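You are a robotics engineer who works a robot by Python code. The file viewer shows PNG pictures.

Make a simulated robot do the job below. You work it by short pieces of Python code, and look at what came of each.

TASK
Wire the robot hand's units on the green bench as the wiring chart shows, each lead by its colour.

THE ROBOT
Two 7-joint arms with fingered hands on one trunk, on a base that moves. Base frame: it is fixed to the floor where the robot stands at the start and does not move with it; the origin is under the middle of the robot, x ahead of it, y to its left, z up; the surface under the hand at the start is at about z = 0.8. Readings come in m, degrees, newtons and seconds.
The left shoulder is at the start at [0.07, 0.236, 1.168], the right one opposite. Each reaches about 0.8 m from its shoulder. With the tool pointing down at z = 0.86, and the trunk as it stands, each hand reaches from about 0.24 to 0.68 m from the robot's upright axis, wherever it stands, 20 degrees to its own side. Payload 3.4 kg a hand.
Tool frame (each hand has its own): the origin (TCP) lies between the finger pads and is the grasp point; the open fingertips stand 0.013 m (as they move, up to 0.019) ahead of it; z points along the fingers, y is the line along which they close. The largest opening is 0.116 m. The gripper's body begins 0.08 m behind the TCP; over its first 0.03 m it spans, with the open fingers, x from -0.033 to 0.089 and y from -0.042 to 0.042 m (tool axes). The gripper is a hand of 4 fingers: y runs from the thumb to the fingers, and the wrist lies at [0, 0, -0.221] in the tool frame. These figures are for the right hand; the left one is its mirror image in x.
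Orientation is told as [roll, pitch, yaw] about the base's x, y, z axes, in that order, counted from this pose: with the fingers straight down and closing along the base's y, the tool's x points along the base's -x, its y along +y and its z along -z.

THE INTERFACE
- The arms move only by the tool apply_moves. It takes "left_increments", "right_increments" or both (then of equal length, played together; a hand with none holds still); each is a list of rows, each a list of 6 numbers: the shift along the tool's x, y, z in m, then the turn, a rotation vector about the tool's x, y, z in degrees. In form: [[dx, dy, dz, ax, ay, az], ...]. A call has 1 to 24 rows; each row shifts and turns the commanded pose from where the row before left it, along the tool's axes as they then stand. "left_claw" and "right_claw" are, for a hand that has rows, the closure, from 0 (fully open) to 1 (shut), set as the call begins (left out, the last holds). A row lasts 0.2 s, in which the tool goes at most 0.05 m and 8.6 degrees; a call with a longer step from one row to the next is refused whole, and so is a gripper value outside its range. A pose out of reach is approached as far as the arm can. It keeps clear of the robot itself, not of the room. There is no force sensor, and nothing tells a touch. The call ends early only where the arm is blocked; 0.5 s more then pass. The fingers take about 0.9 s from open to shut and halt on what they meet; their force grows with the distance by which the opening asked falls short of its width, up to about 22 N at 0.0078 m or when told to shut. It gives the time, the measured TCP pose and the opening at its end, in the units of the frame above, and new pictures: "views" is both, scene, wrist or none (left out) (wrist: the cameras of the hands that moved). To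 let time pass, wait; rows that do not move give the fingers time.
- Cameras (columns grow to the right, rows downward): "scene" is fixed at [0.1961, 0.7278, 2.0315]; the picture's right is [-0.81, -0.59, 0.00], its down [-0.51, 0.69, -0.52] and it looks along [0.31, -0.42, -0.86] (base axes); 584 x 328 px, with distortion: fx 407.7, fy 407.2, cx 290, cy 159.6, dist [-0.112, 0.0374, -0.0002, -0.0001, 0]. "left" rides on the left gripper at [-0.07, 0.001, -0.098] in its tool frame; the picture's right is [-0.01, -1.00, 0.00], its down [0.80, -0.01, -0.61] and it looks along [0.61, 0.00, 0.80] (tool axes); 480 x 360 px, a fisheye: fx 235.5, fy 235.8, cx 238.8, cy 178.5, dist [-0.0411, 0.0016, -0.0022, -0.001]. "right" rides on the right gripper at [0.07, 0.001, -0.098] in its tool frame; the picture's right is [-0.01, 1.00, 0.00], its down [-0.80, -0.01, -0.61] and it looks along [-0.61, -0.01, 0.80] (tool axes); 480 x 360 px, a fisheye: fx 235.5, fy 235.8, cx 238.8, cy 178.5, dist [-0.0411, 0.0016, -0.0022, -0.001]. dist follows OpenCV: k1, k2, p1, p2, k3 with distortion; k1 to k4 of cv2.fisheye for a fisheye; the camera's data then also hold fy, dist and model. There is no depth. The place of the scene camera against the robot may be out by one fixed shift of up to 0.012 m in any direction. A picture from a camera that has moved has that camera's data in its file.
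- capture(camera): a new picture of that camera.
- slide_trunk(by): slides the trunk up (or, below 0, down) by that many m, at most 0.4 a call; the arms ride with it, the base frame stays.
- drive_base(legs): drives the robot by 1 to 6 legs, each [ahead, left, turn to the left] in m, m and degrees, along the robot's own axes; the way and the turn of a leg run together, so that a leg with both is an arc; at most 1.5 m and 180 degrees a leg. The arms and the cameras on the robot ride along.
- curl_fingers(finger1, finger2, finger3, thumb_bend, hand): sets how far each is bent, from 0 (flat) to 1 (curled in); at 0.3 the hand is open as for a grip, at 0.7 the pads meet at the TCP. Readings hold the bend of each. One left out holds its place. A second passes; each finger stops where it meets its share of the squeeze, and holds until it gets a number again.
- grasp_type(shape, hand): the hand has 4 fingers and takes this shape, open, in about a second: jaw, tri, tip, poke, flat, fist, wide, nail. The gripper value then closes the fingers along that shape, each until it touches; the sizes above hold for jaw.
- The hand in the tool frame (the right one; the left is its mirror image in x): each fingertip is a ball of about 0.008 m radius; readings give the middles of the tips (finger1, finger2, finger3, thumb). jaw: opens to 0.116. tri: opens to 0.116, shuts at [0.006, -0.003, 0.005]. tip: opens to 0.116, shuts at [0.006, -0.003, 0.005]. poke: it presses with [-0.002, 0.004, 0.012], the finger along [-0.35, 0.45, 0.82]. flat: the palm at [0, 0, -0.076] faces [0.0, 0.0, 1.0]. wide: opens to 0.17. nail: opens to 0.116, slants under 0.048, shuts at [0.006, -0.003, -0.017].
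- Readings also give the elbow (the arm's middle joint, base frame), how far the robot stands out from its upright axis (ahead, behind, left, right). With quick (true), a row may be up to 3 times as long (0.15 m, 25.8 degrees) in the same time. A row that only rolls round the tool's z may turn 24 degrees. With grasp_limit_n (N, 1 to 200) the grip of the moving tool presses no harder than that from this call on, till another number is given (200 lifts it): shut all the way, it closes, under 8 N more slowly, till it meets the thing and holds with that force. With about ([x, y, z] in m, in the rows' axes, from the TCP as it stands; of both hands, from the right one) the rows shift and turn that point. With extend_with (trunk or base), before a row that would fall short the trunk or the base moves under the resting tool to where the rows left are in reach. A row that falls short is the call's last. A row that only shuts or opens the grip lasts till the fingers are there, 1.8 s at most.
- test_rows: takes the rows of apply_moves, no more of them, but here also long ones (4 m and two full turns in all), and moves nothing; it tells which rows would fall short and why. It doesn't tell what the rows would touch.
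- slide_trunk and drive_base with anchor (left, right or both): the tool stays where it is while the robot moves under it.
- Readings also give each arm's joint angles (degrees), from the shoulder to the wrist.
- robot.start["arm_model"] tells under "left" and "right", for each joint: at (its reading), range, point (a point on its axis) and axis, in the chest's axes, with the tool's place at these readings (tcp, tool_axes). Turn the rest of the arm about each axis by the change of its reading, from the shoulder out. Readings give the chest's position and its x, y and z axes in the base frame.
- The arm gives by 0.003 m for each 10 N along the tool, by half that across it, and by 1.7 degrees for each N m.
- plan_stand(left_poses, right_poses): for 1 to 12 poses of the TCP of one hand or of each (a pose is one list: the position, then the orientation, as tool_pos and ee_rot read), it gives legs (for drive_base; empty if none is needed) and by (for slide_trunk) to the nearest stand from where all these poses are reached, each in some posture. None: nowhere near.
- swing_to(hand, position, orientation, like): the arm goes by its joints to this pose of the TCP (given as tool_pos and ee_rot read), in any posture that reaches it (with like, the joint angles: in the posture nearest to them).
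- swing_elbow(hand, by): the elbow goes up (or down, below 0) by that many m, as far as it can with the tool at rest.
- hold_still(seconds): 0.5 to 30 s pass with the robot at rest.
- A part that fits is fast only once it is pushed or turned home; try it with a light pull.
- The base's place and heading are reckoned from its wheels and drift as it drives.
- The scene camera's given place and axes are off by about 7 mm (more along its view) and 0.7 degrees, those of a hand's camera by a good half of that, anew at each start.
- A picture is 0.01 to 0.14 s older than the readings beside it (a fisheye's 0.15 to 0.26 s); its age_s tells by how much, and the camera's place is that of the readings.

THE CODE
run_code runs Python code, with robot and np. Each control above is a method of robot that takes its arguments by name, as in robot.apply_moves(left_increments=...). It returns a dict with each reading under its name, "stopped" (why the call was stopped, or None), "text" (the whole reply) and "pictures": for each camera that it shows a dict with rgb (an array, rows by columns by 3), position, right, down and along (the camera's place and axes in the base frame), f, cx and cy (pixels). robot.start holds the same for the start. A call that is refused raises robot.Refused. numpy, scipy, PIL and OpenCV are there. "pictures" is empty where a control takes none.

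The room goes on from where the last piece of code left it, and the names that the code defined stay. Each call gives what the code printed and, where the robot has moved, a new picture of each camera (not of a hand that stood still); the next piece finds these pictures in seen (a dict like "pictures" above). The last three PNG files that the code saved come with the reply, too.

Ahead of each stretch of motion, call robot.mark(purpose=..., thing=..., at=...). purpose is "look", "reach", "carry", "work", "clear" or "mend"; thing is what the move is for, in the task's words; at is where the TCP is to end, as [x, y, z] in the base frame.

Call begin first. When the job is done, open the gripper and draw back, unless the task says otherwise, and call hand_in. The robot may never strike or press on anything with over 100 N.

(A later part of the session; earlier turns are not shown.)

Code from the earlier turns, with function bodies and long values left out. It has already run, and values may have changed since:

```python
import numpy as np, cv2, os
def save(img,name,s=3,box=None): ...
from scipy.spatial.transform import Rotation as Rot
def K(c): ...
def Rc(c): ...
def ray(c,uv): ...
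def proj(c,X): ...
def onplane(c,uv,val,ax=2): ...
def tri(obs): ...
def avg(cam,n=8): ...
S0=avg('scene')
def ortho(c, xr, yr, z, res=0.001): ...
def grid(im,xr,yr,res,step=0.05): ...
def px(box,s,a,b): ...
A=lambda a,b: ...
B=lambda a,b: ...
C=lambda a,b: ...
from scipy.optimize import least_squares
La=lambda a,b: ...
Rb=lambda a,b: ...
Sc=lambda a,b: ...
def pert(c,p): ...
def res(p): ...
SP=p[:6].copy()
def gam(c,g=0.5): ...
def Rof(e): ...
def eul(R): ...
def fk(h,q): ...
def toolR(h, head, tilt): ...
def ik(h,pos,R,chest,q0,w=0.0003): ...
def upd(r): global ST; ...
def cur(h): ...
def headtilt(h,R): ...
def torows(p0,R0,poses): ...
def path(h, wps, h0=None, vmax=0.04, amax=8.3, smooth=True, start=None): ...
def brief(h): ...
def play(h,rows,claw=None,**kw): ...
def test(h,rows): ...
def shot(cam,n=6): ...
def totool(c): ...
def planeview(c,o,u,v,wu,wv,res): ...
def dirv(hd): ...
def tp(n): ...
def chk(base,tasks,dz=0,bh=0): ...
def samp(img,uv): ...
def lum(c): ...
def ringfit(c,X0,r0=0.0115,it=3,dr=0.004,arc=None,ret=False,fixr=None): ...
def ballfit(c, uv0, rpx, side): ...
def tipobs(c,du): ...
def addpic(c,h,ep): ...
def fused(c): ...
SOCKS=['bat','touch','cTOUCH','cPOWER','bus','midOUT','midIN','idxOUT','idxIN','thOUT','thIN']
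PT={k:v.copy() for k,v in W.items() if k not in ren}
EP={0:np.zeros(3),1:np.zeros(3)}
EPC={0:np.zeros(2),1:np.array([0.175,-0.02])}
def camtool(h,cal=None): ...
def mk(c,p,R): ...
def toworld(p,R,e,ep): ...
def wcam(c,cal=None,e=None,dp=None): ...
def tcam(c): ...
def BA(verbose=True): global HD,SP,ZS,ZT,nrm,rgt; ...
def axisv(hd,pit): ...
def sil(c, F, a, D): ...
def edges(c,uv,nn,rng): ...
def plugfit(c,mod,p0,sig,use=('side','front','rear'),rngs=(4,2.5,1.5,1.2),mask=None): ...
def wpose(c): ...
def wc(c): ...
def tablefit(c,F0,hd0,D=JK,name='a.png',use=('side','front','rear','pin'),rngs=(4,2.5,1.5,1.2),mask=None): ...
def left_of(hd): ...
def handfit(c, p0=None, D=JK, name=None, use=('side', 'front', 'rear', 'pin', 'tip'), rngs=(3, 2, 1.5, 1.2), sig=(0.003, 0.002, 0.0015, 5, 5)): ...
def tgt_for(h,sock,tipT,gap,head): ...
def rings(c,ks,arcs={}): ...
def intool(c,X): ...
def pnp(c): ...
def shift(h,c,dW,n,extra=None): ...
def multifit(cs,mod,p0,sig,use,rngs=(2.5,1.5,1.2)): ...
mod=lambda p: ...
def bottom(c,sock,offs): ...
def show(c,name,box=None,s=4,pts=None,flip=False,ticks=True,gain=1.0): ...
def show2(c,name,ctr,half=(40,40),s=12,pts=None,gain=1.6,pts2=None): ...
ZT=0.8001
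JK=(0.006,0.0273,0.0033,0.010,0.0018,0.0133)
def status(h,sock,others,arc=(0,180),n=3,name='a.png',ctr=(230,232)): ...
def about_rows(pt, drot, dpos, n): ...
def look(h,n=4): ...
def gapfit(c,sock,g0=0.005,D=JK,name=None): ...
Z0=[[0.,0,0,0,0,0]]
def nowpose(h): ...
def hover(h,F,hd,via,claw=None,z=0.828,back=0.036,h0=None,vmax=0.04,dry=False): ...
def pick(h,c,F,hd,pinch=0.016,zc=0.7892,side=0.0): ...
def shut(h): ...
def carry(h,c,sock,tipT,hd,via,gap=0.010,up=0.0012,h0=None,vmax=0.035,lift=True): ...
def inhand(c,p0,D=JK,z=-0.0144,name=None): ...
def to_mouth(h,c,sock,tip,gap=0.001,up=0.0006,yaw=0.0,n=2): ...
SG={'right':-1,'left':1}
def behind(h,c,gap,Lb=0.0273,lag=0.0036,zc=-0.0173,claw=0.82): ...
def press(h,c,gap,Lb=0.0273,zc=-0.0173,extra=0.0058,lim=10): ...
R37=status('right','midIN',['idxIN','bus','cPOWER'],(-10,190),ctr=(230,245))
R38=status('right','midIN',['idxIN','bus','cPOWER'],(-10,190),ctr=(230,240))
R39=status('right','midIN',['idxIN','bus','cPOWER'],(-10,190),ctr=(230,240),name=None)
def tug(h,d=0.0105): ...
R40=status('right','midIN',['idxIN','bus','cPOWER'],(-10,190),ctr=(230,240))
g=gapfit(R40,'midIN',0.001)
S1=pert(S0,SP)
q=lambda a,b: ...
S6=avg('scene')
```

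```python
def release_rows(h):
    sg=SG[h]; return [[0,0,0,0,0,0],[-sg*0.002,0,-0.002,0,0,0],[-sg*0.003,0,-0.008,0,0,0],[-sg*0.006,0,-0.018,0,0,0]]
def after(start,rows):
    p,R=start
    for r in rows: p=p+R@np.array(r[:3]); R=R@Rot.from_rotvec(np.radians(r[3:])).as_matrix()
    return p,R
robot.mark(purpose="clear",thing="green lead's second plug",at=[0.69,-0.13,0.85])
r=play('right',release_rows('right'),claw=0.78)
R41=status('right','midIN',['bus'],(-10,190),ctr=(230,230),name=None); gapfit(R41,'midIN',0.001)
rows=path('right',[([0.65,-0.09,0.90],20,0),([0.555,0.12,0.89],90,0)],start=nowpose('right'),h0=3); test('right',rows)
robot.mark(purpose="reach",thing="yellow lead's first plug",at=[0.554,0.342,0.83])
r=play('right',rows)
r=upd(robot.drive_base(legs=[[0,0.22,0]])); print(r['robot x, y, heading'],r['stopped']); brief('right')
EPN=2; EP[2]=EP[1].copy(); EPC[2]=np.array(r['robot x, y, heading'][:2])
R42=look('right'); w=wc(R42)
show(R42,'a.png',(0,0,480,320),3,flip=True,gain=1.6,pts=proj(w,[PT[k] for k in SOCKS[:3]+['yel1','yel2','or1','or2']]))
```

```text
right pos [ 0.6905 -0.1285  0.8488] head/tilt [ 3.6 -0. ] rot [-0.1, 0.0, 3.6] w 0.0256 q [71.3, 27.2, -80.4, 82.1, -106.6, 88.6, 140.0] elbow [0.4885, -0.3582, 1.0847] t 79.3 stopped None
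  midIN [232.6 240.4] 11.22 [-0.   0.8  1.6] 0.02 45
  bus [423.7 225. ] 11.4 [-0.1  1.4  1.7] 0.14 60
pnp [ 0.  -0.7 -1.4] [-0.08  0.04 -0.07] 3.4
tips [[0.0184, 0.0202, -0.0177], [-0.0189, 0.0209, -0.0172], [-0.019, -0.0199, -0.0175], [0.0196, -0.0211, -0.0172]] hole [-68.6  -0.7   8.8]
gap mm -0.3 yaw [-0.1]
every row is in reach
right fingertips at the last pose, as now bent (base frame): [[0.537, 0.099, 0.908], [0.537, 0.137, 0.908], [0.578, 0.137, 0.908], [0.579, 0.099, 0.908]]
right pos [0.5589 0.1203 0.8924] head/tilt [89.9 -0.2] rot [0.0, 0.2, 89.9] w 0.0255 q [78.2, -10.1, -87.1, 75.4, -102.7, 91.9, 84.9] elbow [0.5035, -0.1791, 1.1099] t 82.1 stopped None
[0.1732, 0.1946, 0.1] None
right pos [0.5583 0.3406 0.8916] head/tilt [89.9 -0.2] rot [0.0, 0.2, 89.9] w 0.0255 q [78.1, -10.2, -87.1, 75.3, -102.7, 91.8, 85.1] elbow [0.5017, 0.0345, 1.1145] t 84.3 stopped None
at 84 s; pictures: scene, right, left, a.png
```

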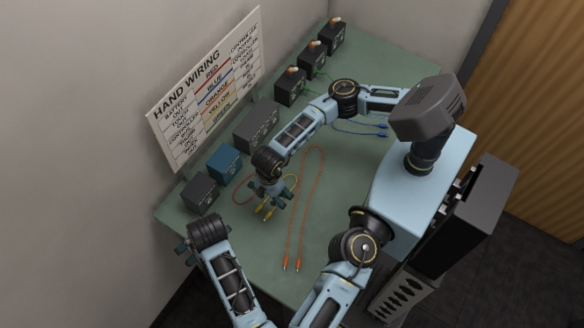

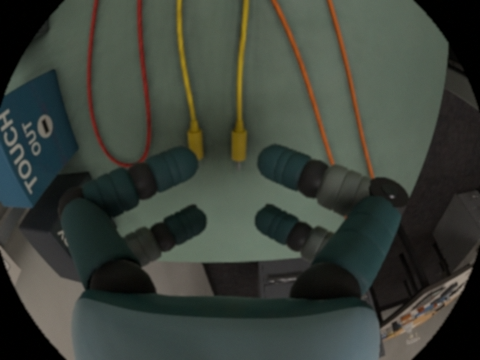

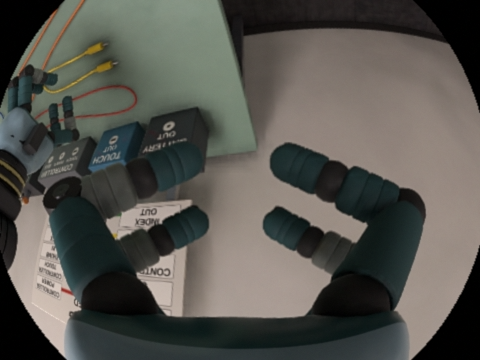

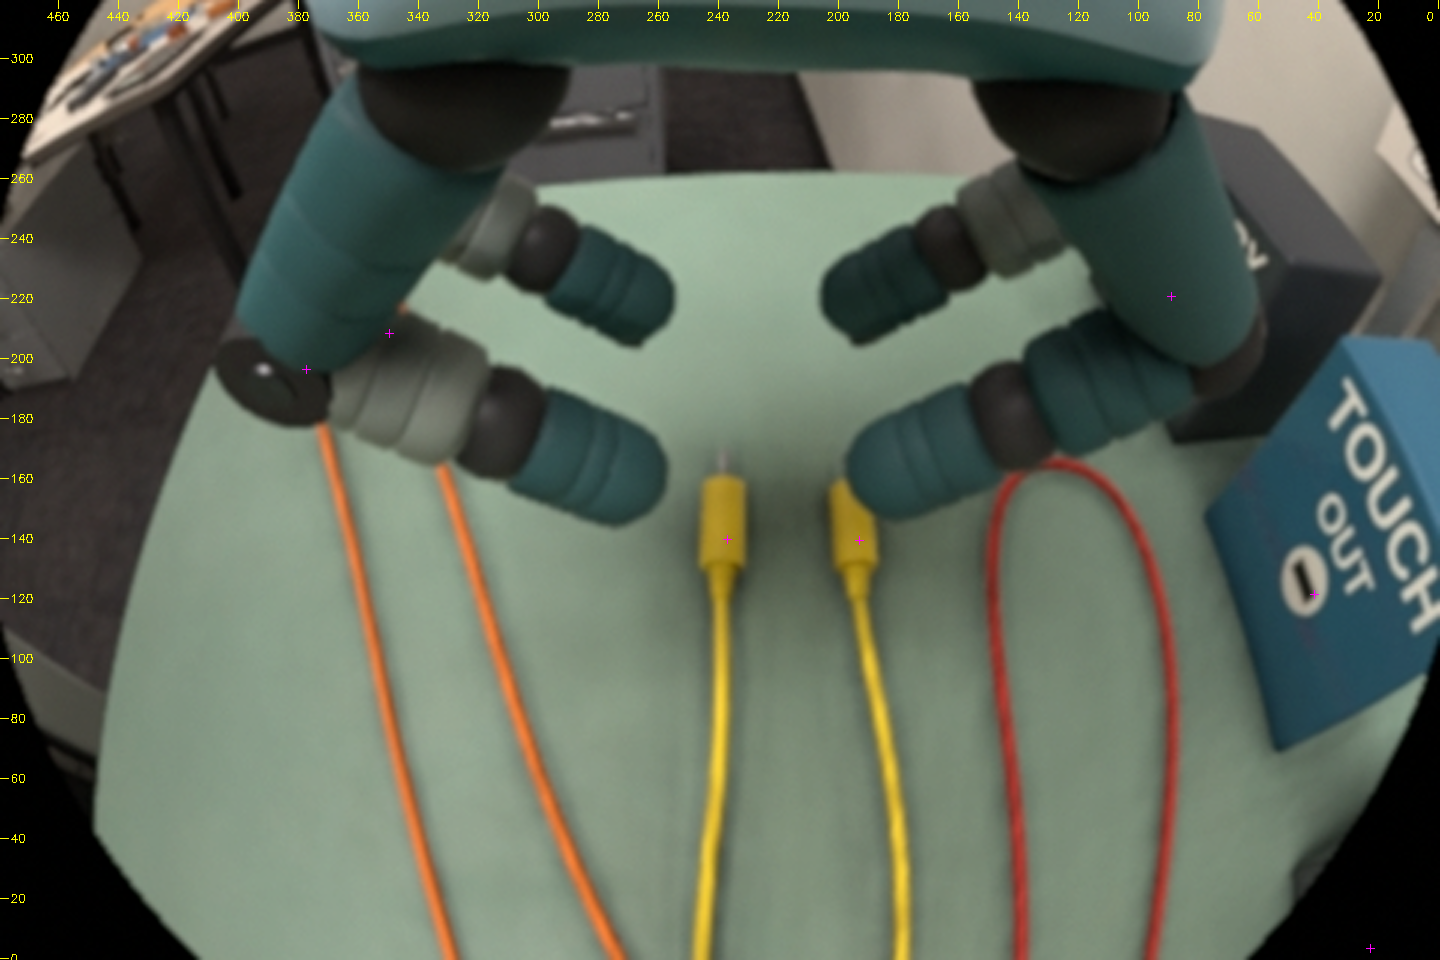

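```python
F,hd=tablefit(R42,onplane(w,[(238.5,157)],ZT+.006)[0],90,D=JK,name='b.png')
tg=F-0.035*dirv(hd); tg[2]=0.826
r=play('right',path('right',[(tg,hd,0)],start=wpose(R42),vmax=0.025)+Z0)
R43=look('right'); F,hd=tablefit(R43,F,hd,D=JK,name='c.png'); print(intool(R43,F)*1000)
R44=pick('right',R43,F,hd)
F,hd=tablefit(R44,F,hd,D=JK,name=None); print(intool(R44,F)*1000)
show(R44,'a.png',(140,100,340,290),5,flip=True,gain=1.8)
```

```text
plug [ 0.5506  0.3848 89.1418] [1.000e-04 2.000e-04 6.064e-01]
right pos [0.5521 0.3459 0.8259] head/tilt [89.2 -0.3] rot [0.0, 0.3, 89.2] w 0.0255 q [72.2, -12.6, -93.1, 69.8, -106.7, 85.0, 84.3] elbow [0.4882, 0.0469, 1.0816] t 85.5 stopped None
plug [ 0.5494  0.3873 88.7045] [2.000e-04 3.000e-04 8.628e-01]
[-40.08850308  -0.18881696  18.96721868]
right pos [0.5533 0.3525 0.7915] head/tilt [88.4  0.4] rot [0.2, -0.4, 88.4] w 0.0257 q [68.8, -14.7, -95.6, 64.6, -108.5, 80.9, 83.2] elbow [0.4809, 0.0576, 1.0669] t 86.8 stopped None
down [[0.0193, 0.0214, -0.0175], [-0.0189, 0.0209, -0.0172], [-0.019, -0.0199, -0.0175], [0.0188, -0.0209, -0.018]] [0.5502 0.354  0.7917]
plug [ 0.5514  0.3879 87.5105] [2.000e-04 2.000e-04 5.351e-01]
[-34.01425832  -0.30052954 -14.17440025]
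at 87 s; pictures: scene, right, b.png, c.png, a.png
```

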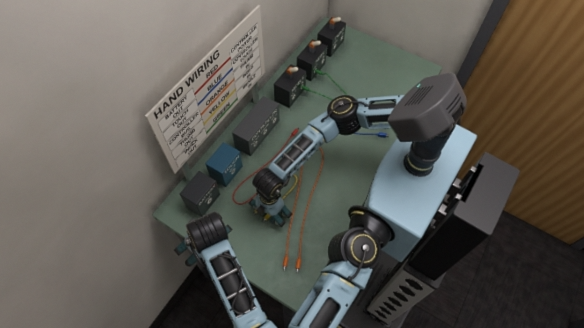

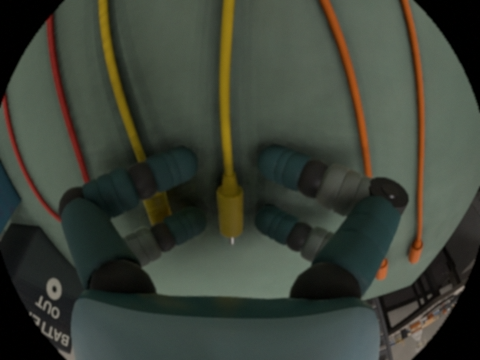

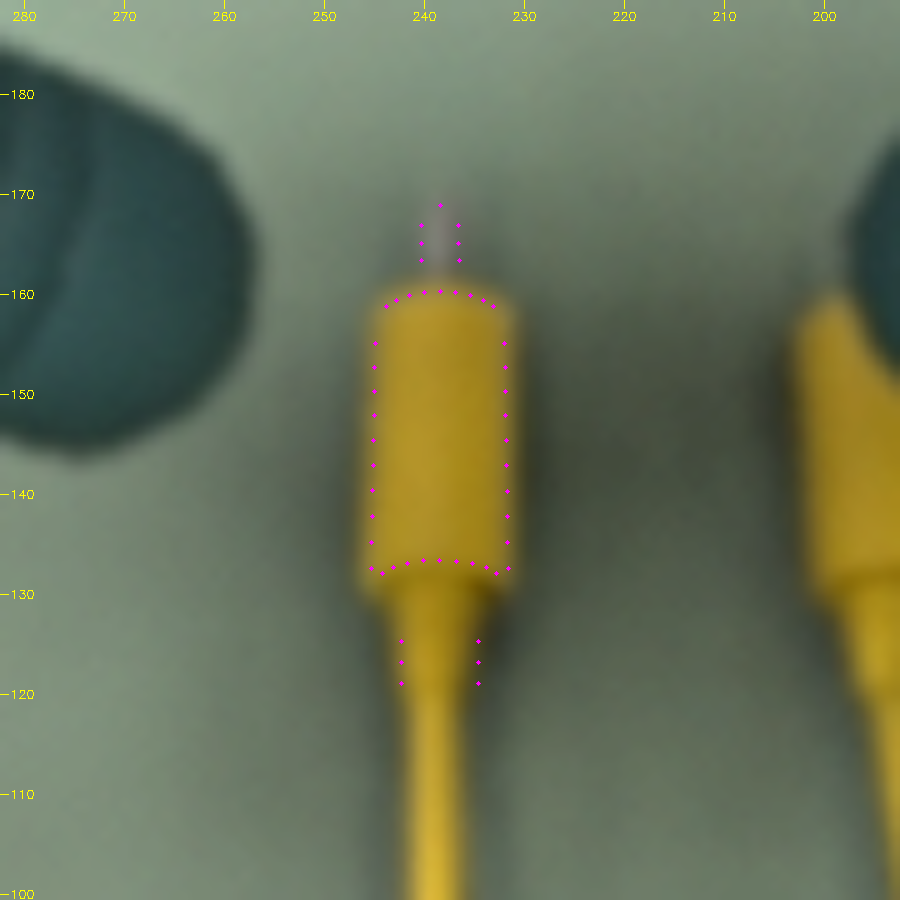

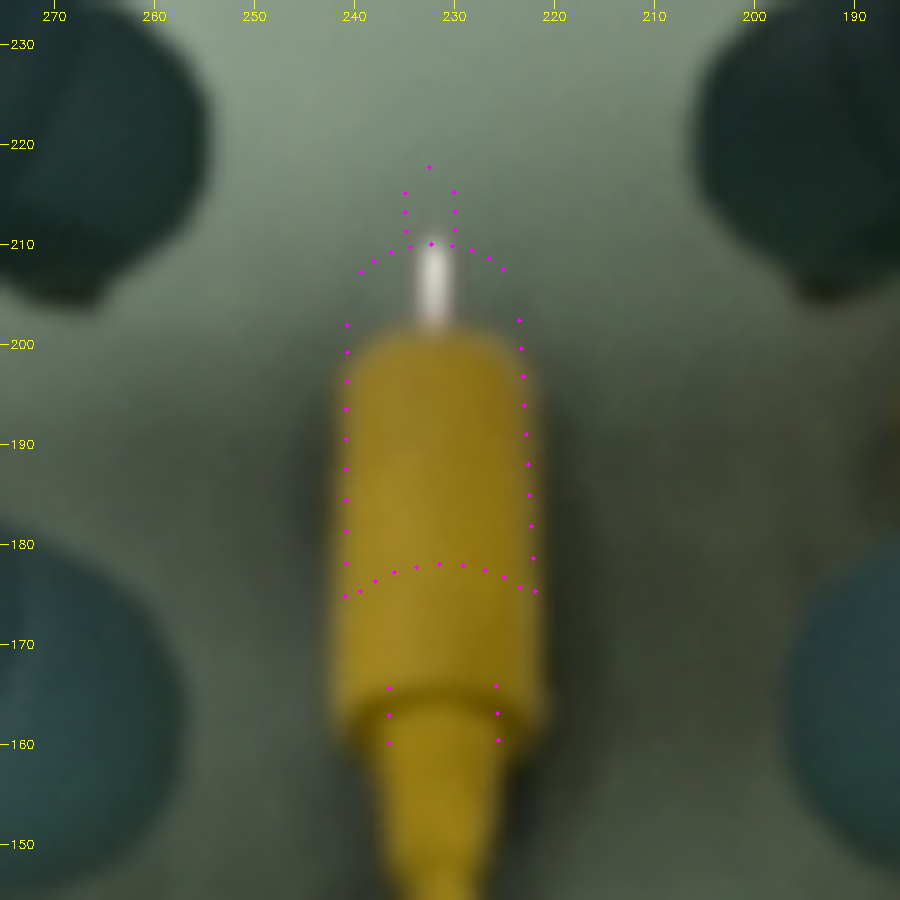

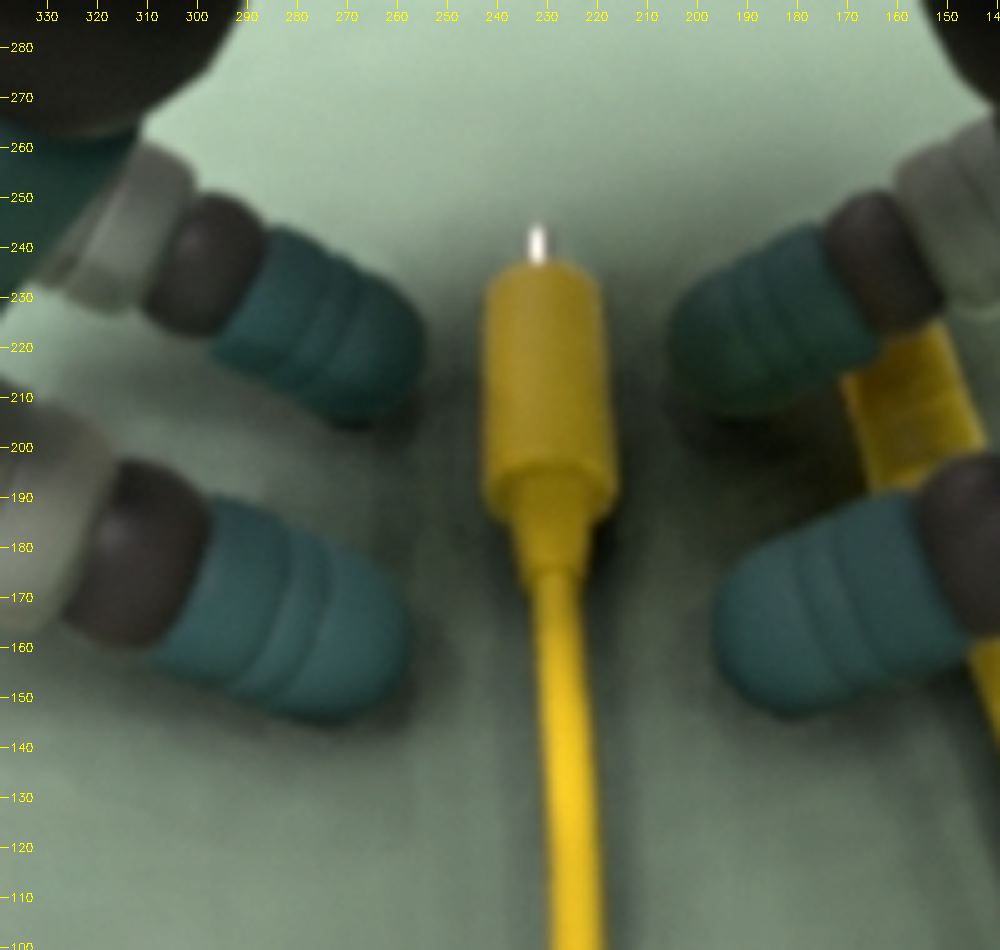

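```python
def dimfit(c,uvF,hd,D0,name=None):
    w=wc(c); F0=onplane(w,[uvF],ZT+2*D0[0])[0]
    mod=lambda p:(np.array([p[0],p[1],ZT+p[3]]),axisv(p[2],0),(p[3],p[4],0.0033,0.010,D0[4],p[5]))
    p,uv,sd=plugfit(w,mod,[F0[0],F0[1],hd,D0[0],D0[1],D0[5]],[.004,.004,5,.0007,.003,.002],use=('side','front','rear','tip'),rngs=(3,2,1.5,1.2))
    print('dimfit',p.round(4),sd.round(4))
    if name: show2(c,name,uv.mean(0),(40,45),10,pts=uv)
    return mod(p)[0],p[2],mod(p)[2]
dimfit(R43,(232,201.5),88.5,(0.0065,0.029,0,0,0.0018,0.0133),name='b.png')
F,hd,DY=dimfit(R44,(231.5,237),88,(0.0065,0.029,0,0,0.0018,0.0133),name='a.png'); print(intool(R44,F)*1000)
```

```text
dimfit [5.49400e-01 3.78700e-01 8.74316e+01 6.40000e-03 2.81000e-02 1.33000e-02] [1.000e-04 2.000e-04 3.719e-01 1.000e-04 2.000e-04 4.000e-04]
dimfit [5.50900e-01 3.80500e-01 8.81281e+01 6.50000e-03 2.90000e-02 1.38000e-02] [1.000e-04 2.000e-04 3.152e-01 0.000e+00 2.000e-04 4.000e-04]
[-2.65576228e+01 -1.91411675e-03 -1.46902066e+01]
at 87 s; pictures: b.png, a.png
```

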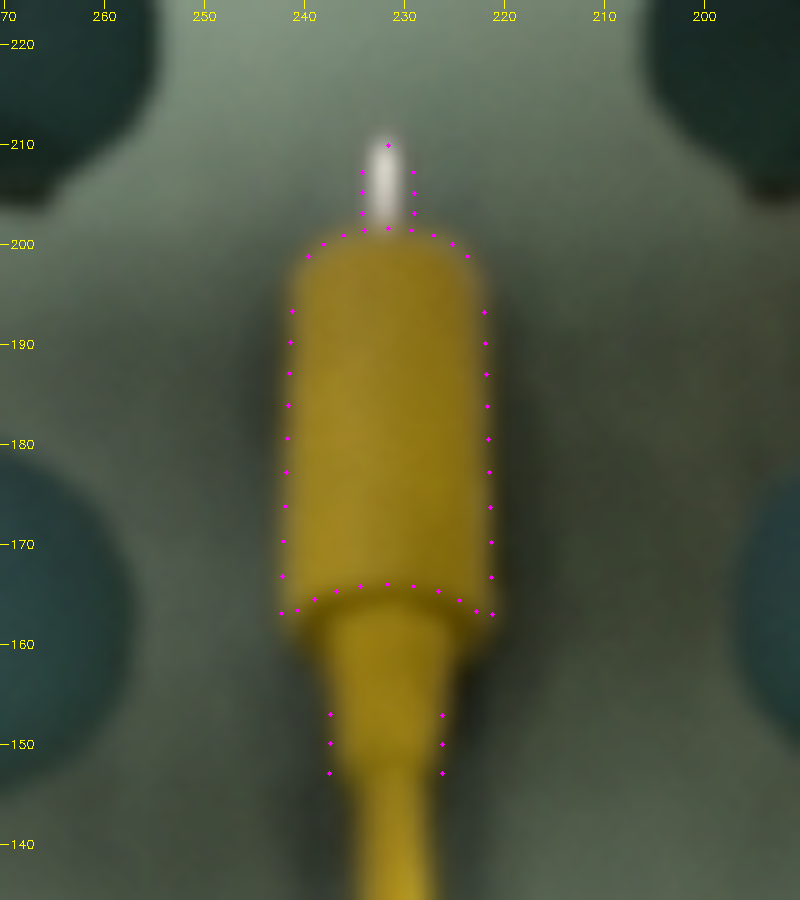

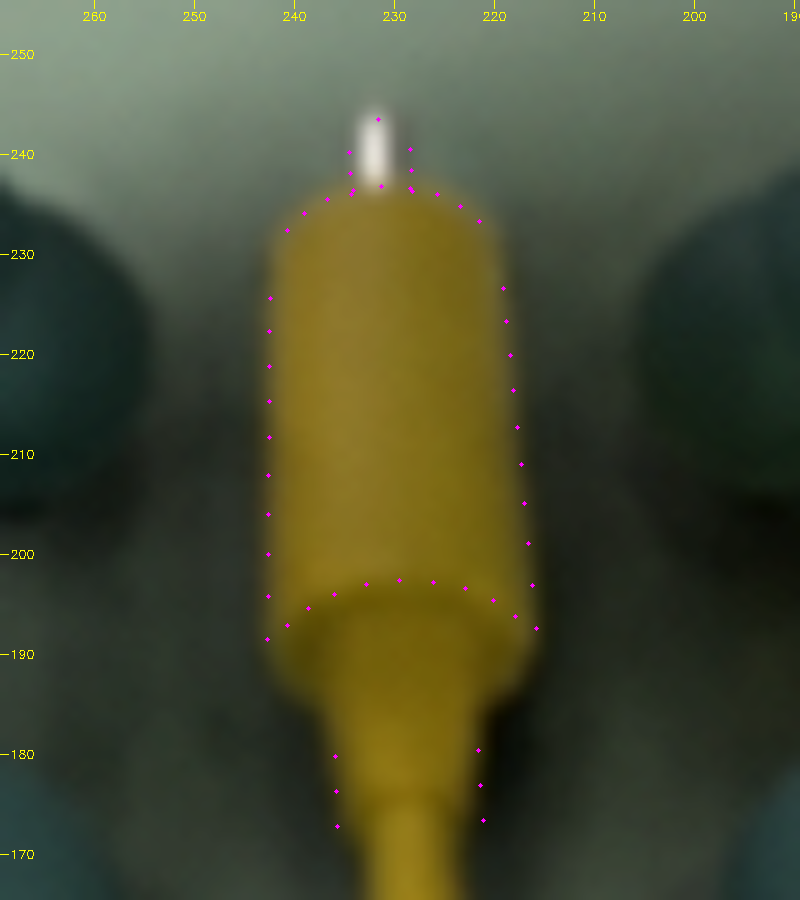

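```python
DY=(0.0064,0.0285,0.0033,0.010,0.0018,0.0135)
r=play('right',[[0.002,0,-0.005,0,0,0],[0.0075,0.0005,0,0,0,0],[0.001,0,0.005,0,0,0]]+Z0)
R45=shut('right')
F,hd=tablefit(R45,wpose(R45)[0]+0.0355*dirv(88),88,D=DY,name='a.png',use=('side','front'),rngs=(4,2.5,1.5)); print(intool(R45,F)*1000)
```

```text
right pos [0.5515 0.3413 0.792 ] head/tilt [88.4  0.4] rot [0.1, -0.4, 88.4] w 0.026 q [69.0, -12.0, -95.8, 68.4, -108.7, 81.0, 84.3] elbow [0.4869, 0.0459, 1.0679] t 87.8 stopped None
right pos [0.5516 0.3414 0.7917] head/tilt [88.5  0.2] rot [0.2, -0.2, 88.5] w 0.002 q [69.1, -12.2, -95.7, 68.1, -108.6, 81.2, 84.1] elbow [0.4851, 0.0449, 1.0691] t 89.3 stopped None
shut [[0.0185, 0.0092, -0.0152], [-0.0193, 0.0133, -0.0166], [-0.0186, -0.0124, -0.0176], [0.0193, -0.0081, -0.0155]] [0.5482 0.3428 0.7914]
plug [ 0.5501  0.3782 85.1503] [1.000e-04 2.000e-04 3.904e-01]
[-35.57733673  -0.97667852 -14.95756555]
at 89 s; pictures: scene, right, a.png
```

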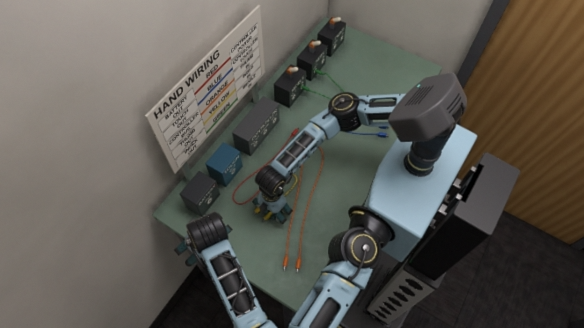

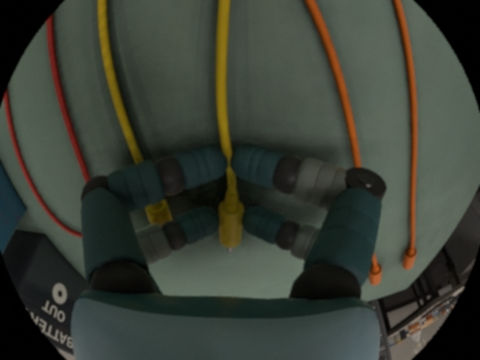

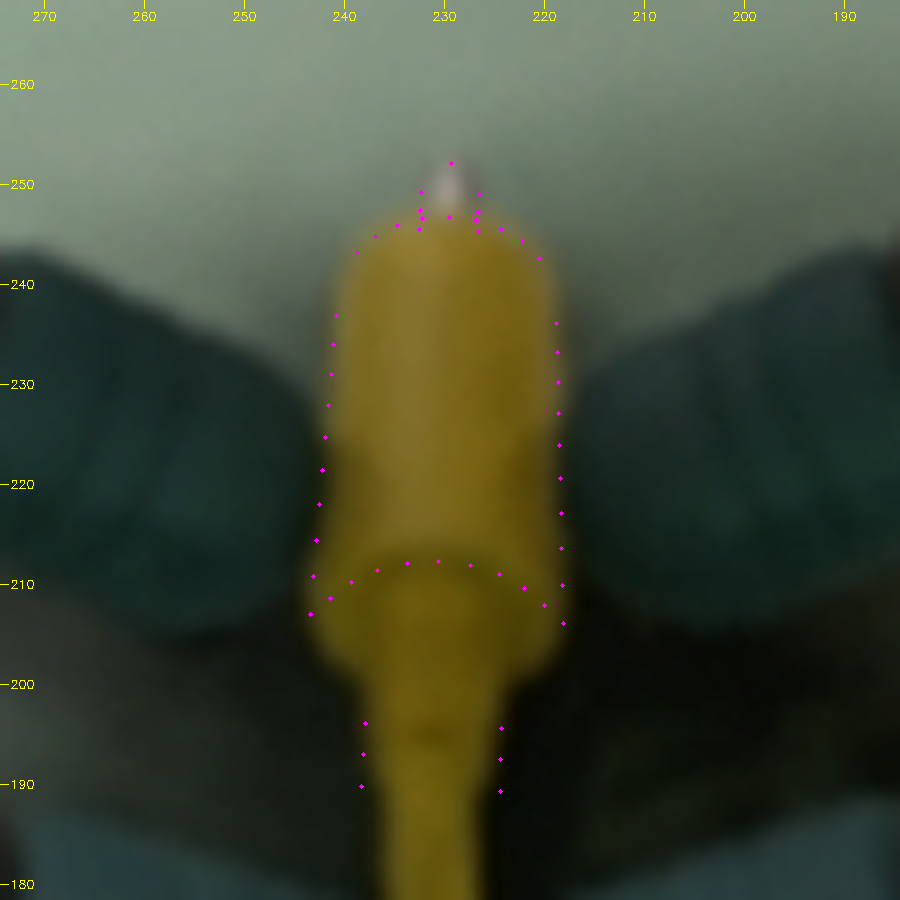

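```python
st=wpose(R45)
lift=[[0,0,-0.008,0,0,0]]*2+[[0,0,-0.012,0,0,0]]
rows=lift+path('right',[([0.56,0.29,0.98],80,8),([0.575,0.24,1.16],65,30),([0.56,0.0,1.18],35,40)],start=after(st,lift),vmax=0.04)
print(len(rows)); test('right',rows)
```

```text
18
every row is in reach
right fingertips at the last pose, as now bent (base frame): [[0.536, -0.009, 1.179], [0.557, 0.01, 1.205], [0.57, -0.01, 1.205], [0.545, -0.023, 1.179]]
at 89 s; pictures: scene
```

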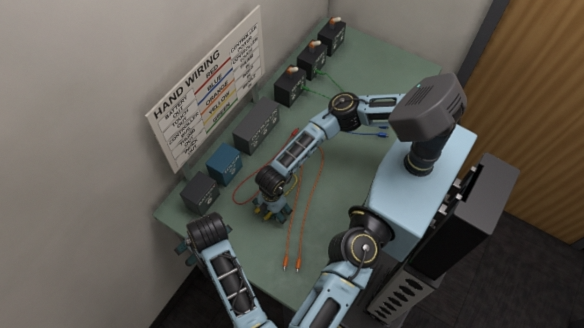

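```python
robot.mark(purpose="carry",thing="yellow lead to THUMB OUT",at=[0.71,-0.386,0.824])
r=play('right',rows)
R46=look('right',2); print(R46['tips'].tolist())
S7=avg('scene',3); show(S7,'a.png',(200,20,440,240),5,gain=1.3)
show2(R46,'b.png',(230,215),(45,55),8,gain=1.6)
```

```text
right pos [ 0.5595 -0.0039  1.1812] head/tilt [34.8 40.1] rot [0.0, -40.1, 34.8] w 0.002 q [74.8, 75.5, -28.4, 134.8, -76.5, 89.0, 116.9] elbow [0.3281, -0.2998, 1.1665] t 93.5 stopped None
[[0.0193, 0.0083, -0.017], [-0.0192, 0.0118, -0.0173], [-0.0181, -0.0109, -0.0173], [0.0193, -0.0077, -0.0171]]
at 95 s; pictures: scene, right, a.png, b.png
```

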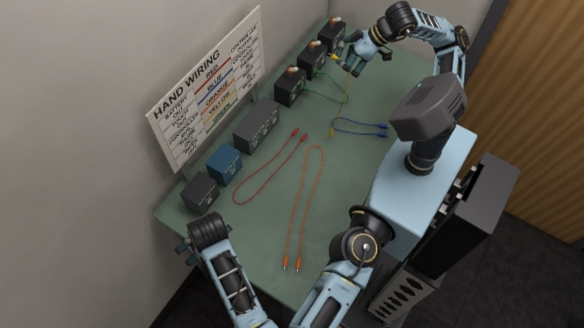

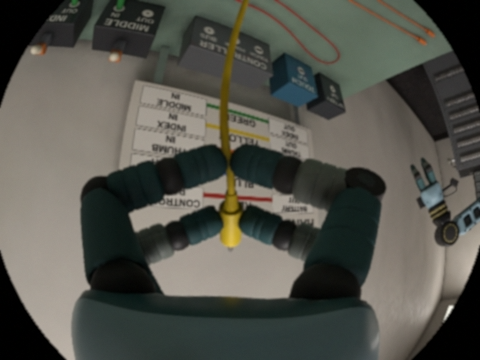

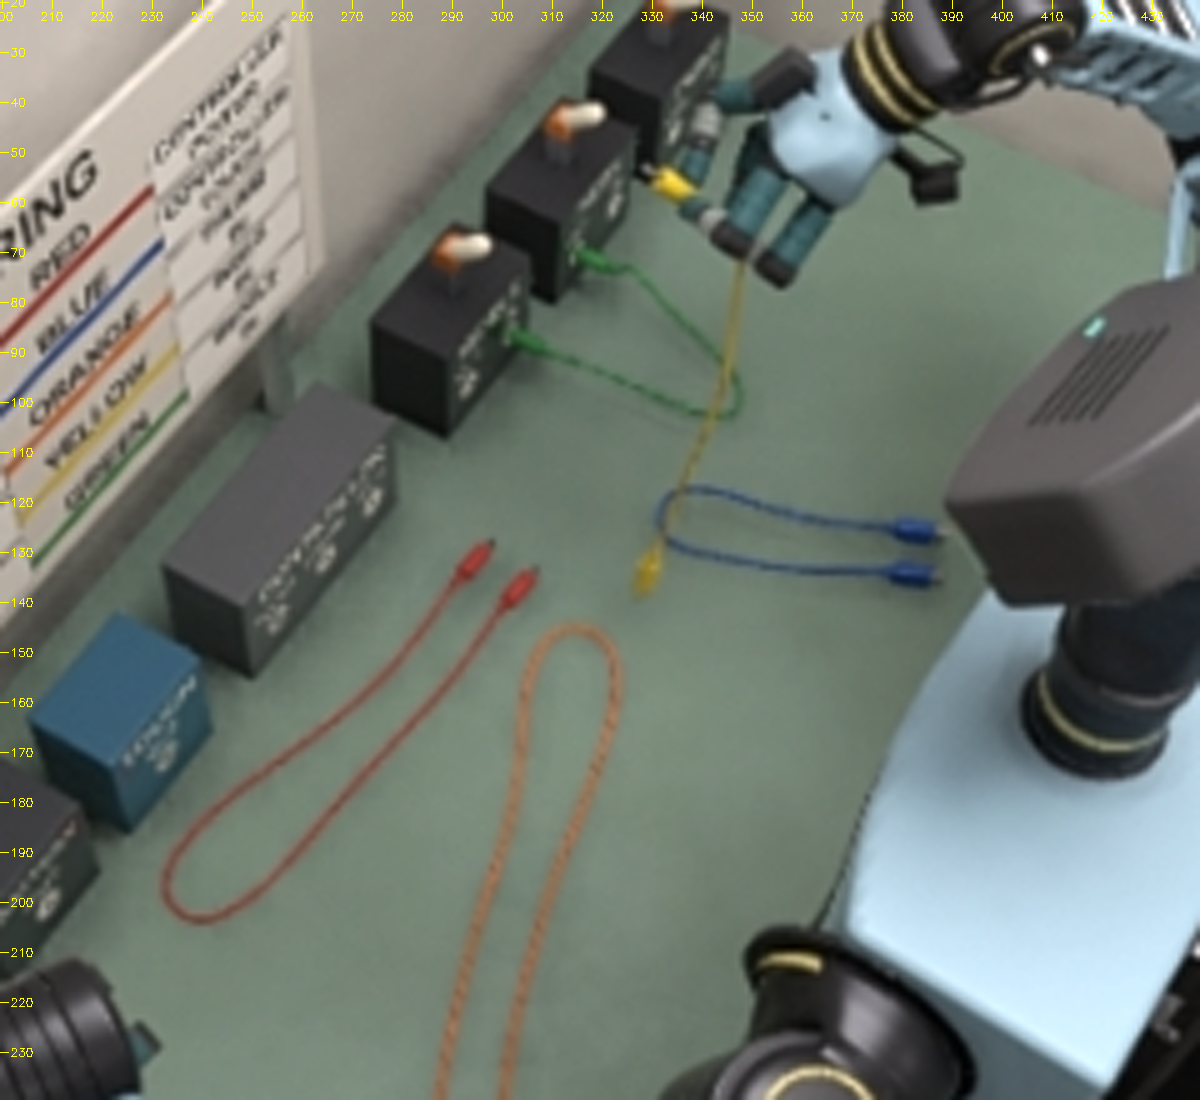

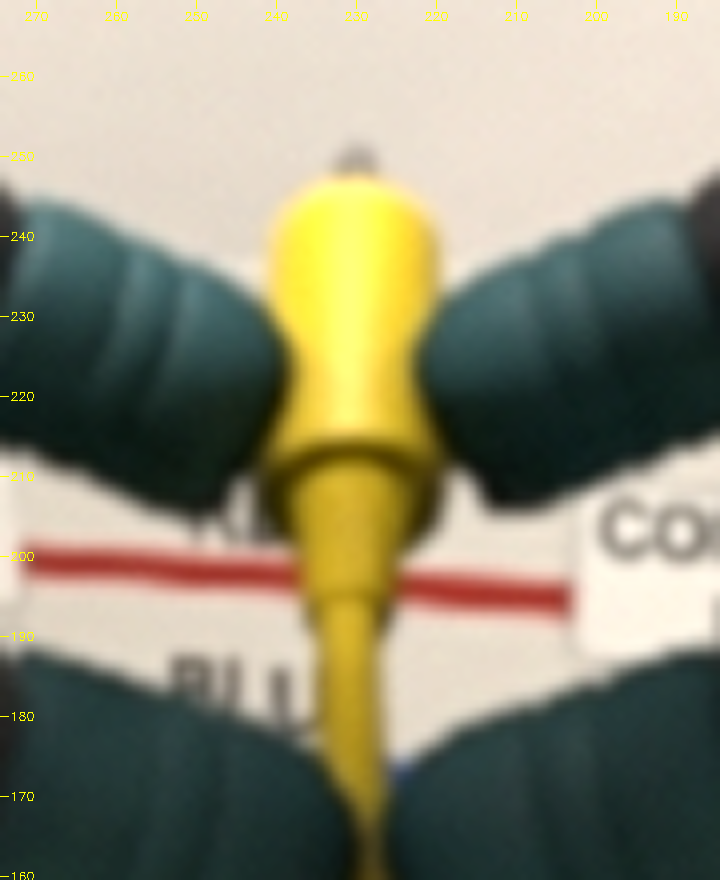

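```python
r=upd(robot.drive_base(legs=[[0,-0.23,0]])); print(r['robot x, y, heading'],r['stopped']); brief('right')
EPN=3; EP[3]=EP[1].copy(); EPC[3]=np.array(r['robot x, y, heading'][:2])
def epochfit(cs):
    def f(e): return np.r_[np.concatenate([((proj(wcam(c,e=e),[PT[k] for k in c['obs']])-np.array(list(c['obs'].values())))/0.5).ravel() for c in cs]),e[:2]/0.01,e[2]/0.015]
    s=least_squares(f,EP[EPN],loss='soft_l1',x_scale=1e-3); EP[EPN]=s.x; print('epoch',(s.x[:2]*1000).round(1),round(np.degrees(s.x[2]),2),round(s.cost,1))
L7=look('left',2); R47=look('right',2)
rings(L7,['bat','touch','cTOUCH','cPOWER','bus']); epochfit([L7])
show(R47,'a.png',(0,0,480,280),3,flip=True,gain=1.6,pts=proj(wc(R47),[PT[k] for k in SOCKS]))
show(L7,'b.png',(0,0,480,280),3,flip=True,gain=1.3,pts=proj(wc(L7),[PT[k] for k in SOCKS]))
```

```text
[0.1726, -0.0361, -0.6] None
right pos [ 0.5582 -0.2383  1.181 ] head/tilt [34.6 40. ] rot [-0.1, -40.0, 34.7] w 0.0002 q [74.9, 75.4, -28.5, 134.8, -76.5, 89.2, 117.0] elbow [0.3263, -0.5342, 1.169] t 100.7 stopped None
  bat [302.8 110.1] 11.25 [ 0.2 -3.3  1. ] 0.26 88
  touch [224.1 120.6] 11.41 [ 0.2 -3.9  0.7] 0.25 68
  cTOUCH [155.7 133.7] 11.56 [ 0.3 -5.  -0.5] 0.47 56
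  cPOWER [130.1 139.7] 11.48 [ 0.3 -5.3 -0.5] 0.53 58
  bus [108.5 145.3] 11.24 [ 0.3 -6.  -1.1] 0.44 56
epoch [-1.2  1.6] 0.39 1.0
at 102 s; pictures: scene, right, left, a.png, b.png
```

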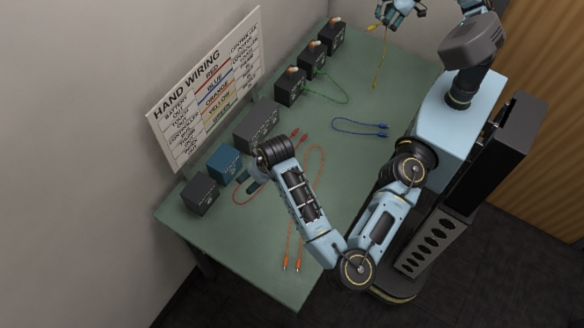

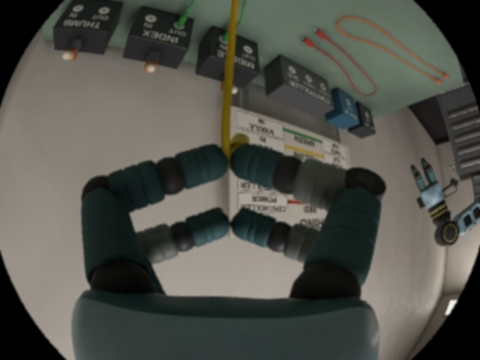

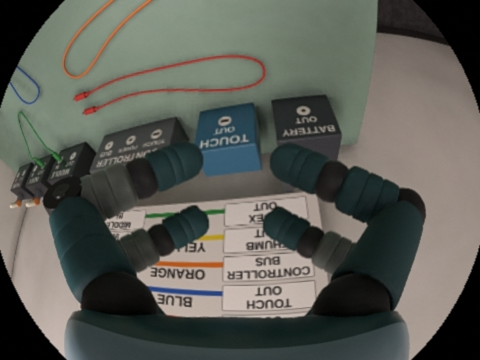

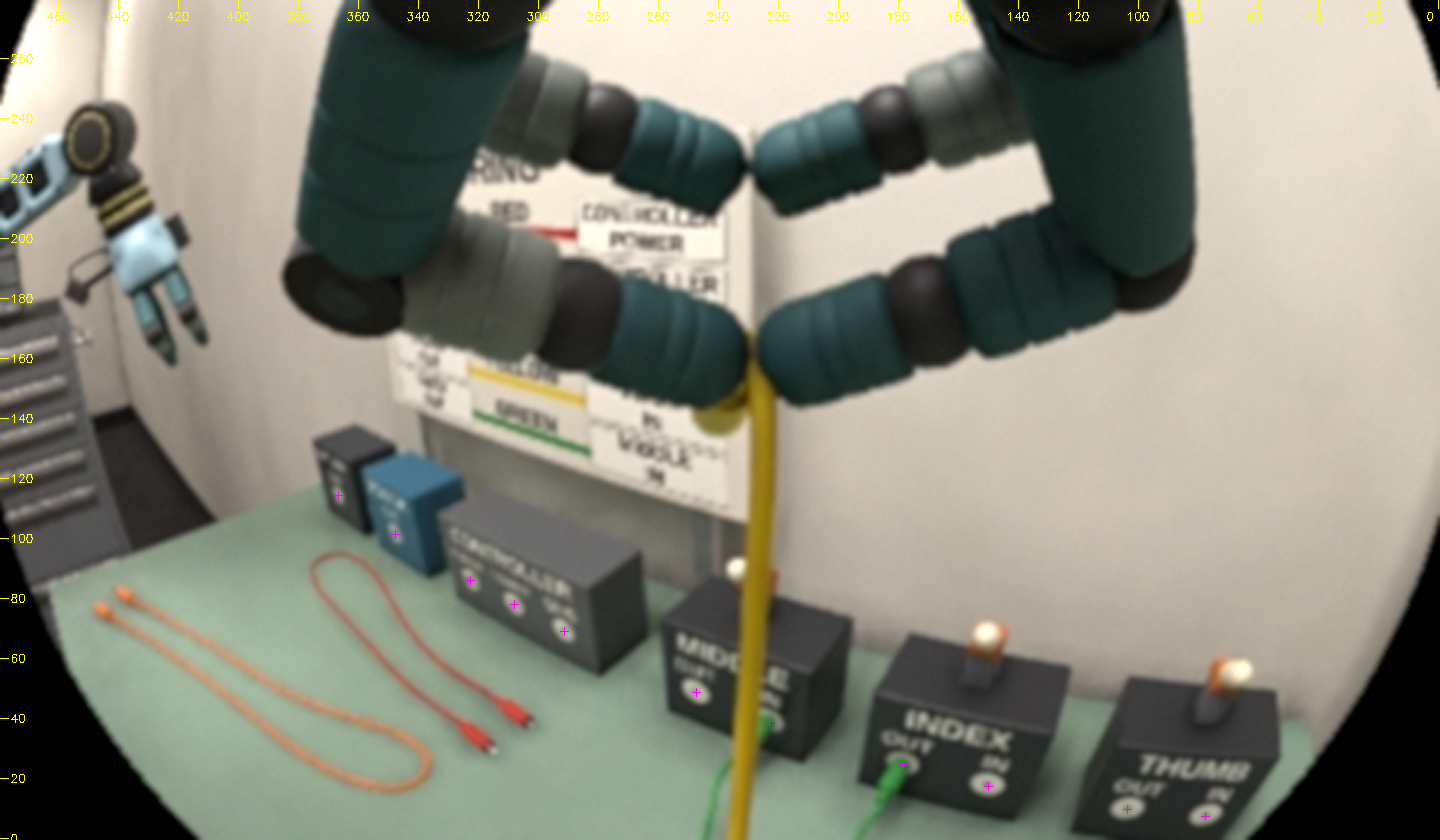

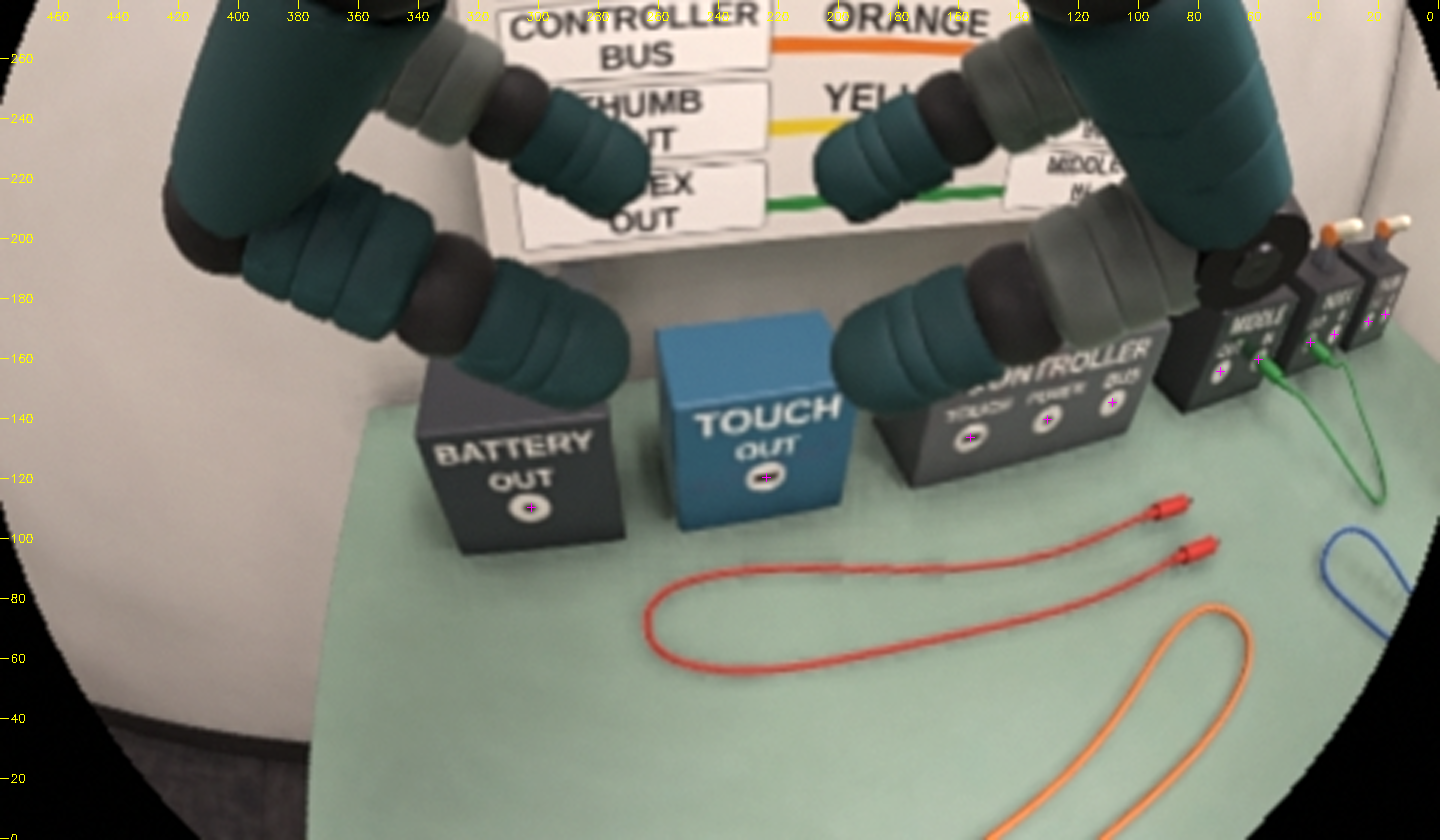

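```python
tg=np.array([0.665,-0.388,0.807])
rows=path('right',[([0.55,-0.30,1.10],25,30),([0.57,-0.41,0.95],10,8),([0.66,-0.395,0.875],3,0),([0.695,-0.388,0.86],3,0)],start=nowpose('right'),vmax=0.035)
rows+=path('right',[(tg,3,0)],start=after(nowpose('right'),rows),vmax=0.014)
print(len(rows)); test('right',rows)
robot.mark(purpose="mend",thing="yellow lead, laid down before THUMB OUT",at=list(tg))
r=play('right',rows[:-5]); 
R48=look('right',1); show(R48,'a.png',(120,60,360,290),4,flip=True,gain=1.8)
```

```text
18
every row is in reach
right fingertips at the last pose, as now bent (base frame): [[0.645, -0.383, 0.824], [0.683, -0.383, 0.827], [0.684, -0.399, 0.827], [0.646, -0.399, 0.824]]
right pos [ 0.6943 -0.3913  0.8599] head/tilt [ 2.7 -0.4] rot [0.0, 0.4, 2.7] w 0.0001 q [54.9, 52.8, -53.8, 81.3, -111.1, 93.5, 108.4] elbow [0.4002, -0.4766, 1.0729] t 107.0 stopped None
at 107 s; pictures: scene, right, a.png
```

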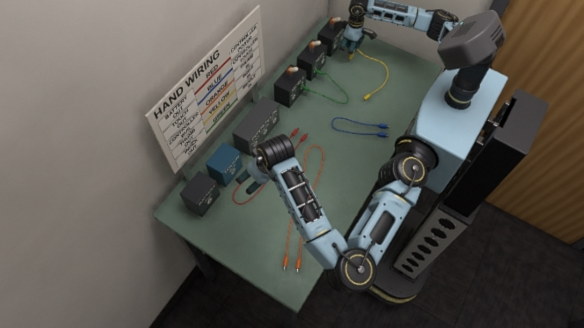

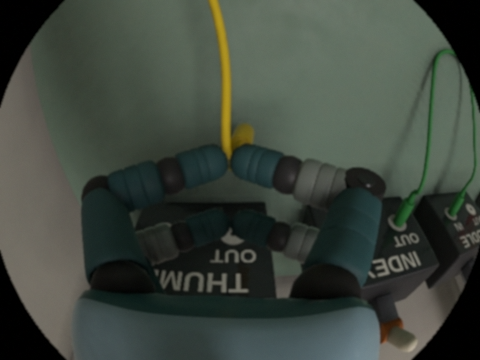

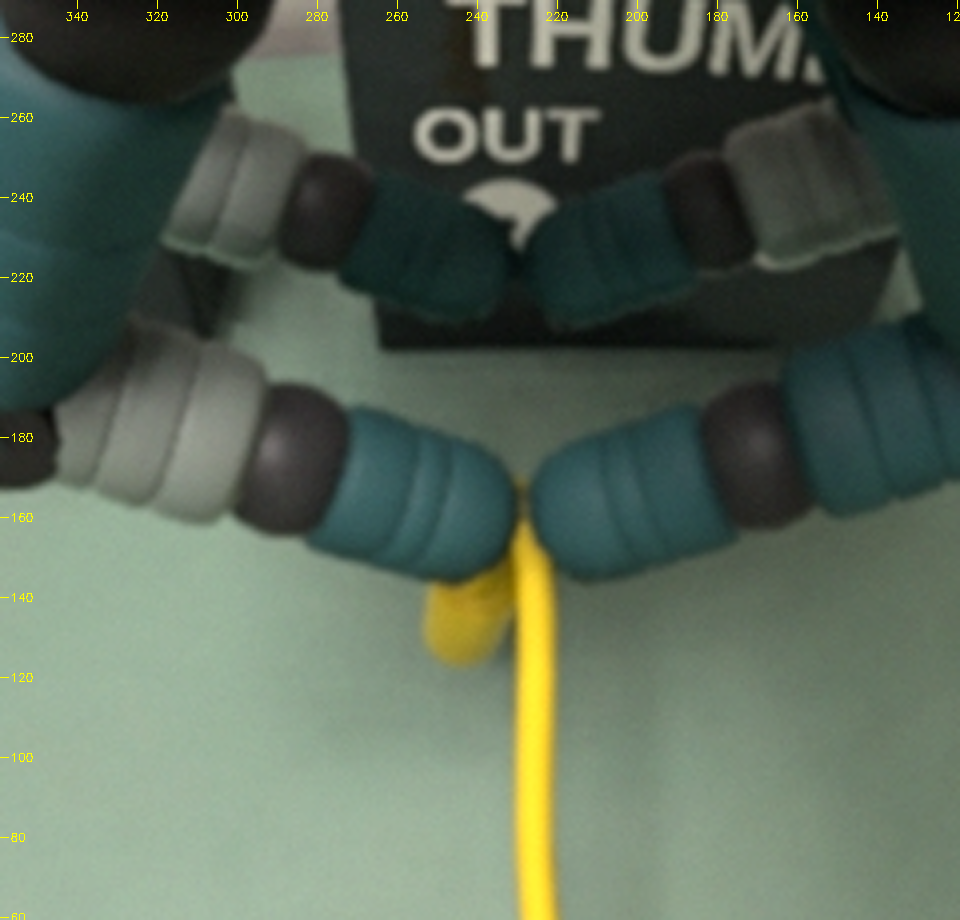

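```python
r=play('right',[[0.008,0,0.012,0,0,0],[0.016,0,0.010,0,0,0],[0.016,0,0.012,0,0,0],[0.012,0,0.012,0,0,0],[0.006,0,0.006,0,0,0]])
r=play('right',Z0*2,claw=0.78)
R49=look('right'); show(R49,'a.png',(120,60,360,290),5,flip=True,gain=1.8)
```

```text
right pos [ 0.6363 -0.3943  0.8066] head/tilt [2.7 0.3] rot [-0.1, -0.3, 2.7] w 0.0001 q [43.0, 62.5, -54.3, 94.8, -110.6, 84.0, 113.9] elbow [0.3553, -0.504, 1.0723] t 108.8 stopped None
right pos [ 0.6364 -0.3943  0.8066] head/tilt [2.7 0.3] rot [-0.1, -0.3, 2.7] w 0.0251 q [43.0, 62.5, -54.3, 94.7, -110.6, 84.1, 113.8] elbow [0.3539, -0.5045, 1.0714] t 110.0 stopped None
at 110 s; pictures: scene, right, a.png
```

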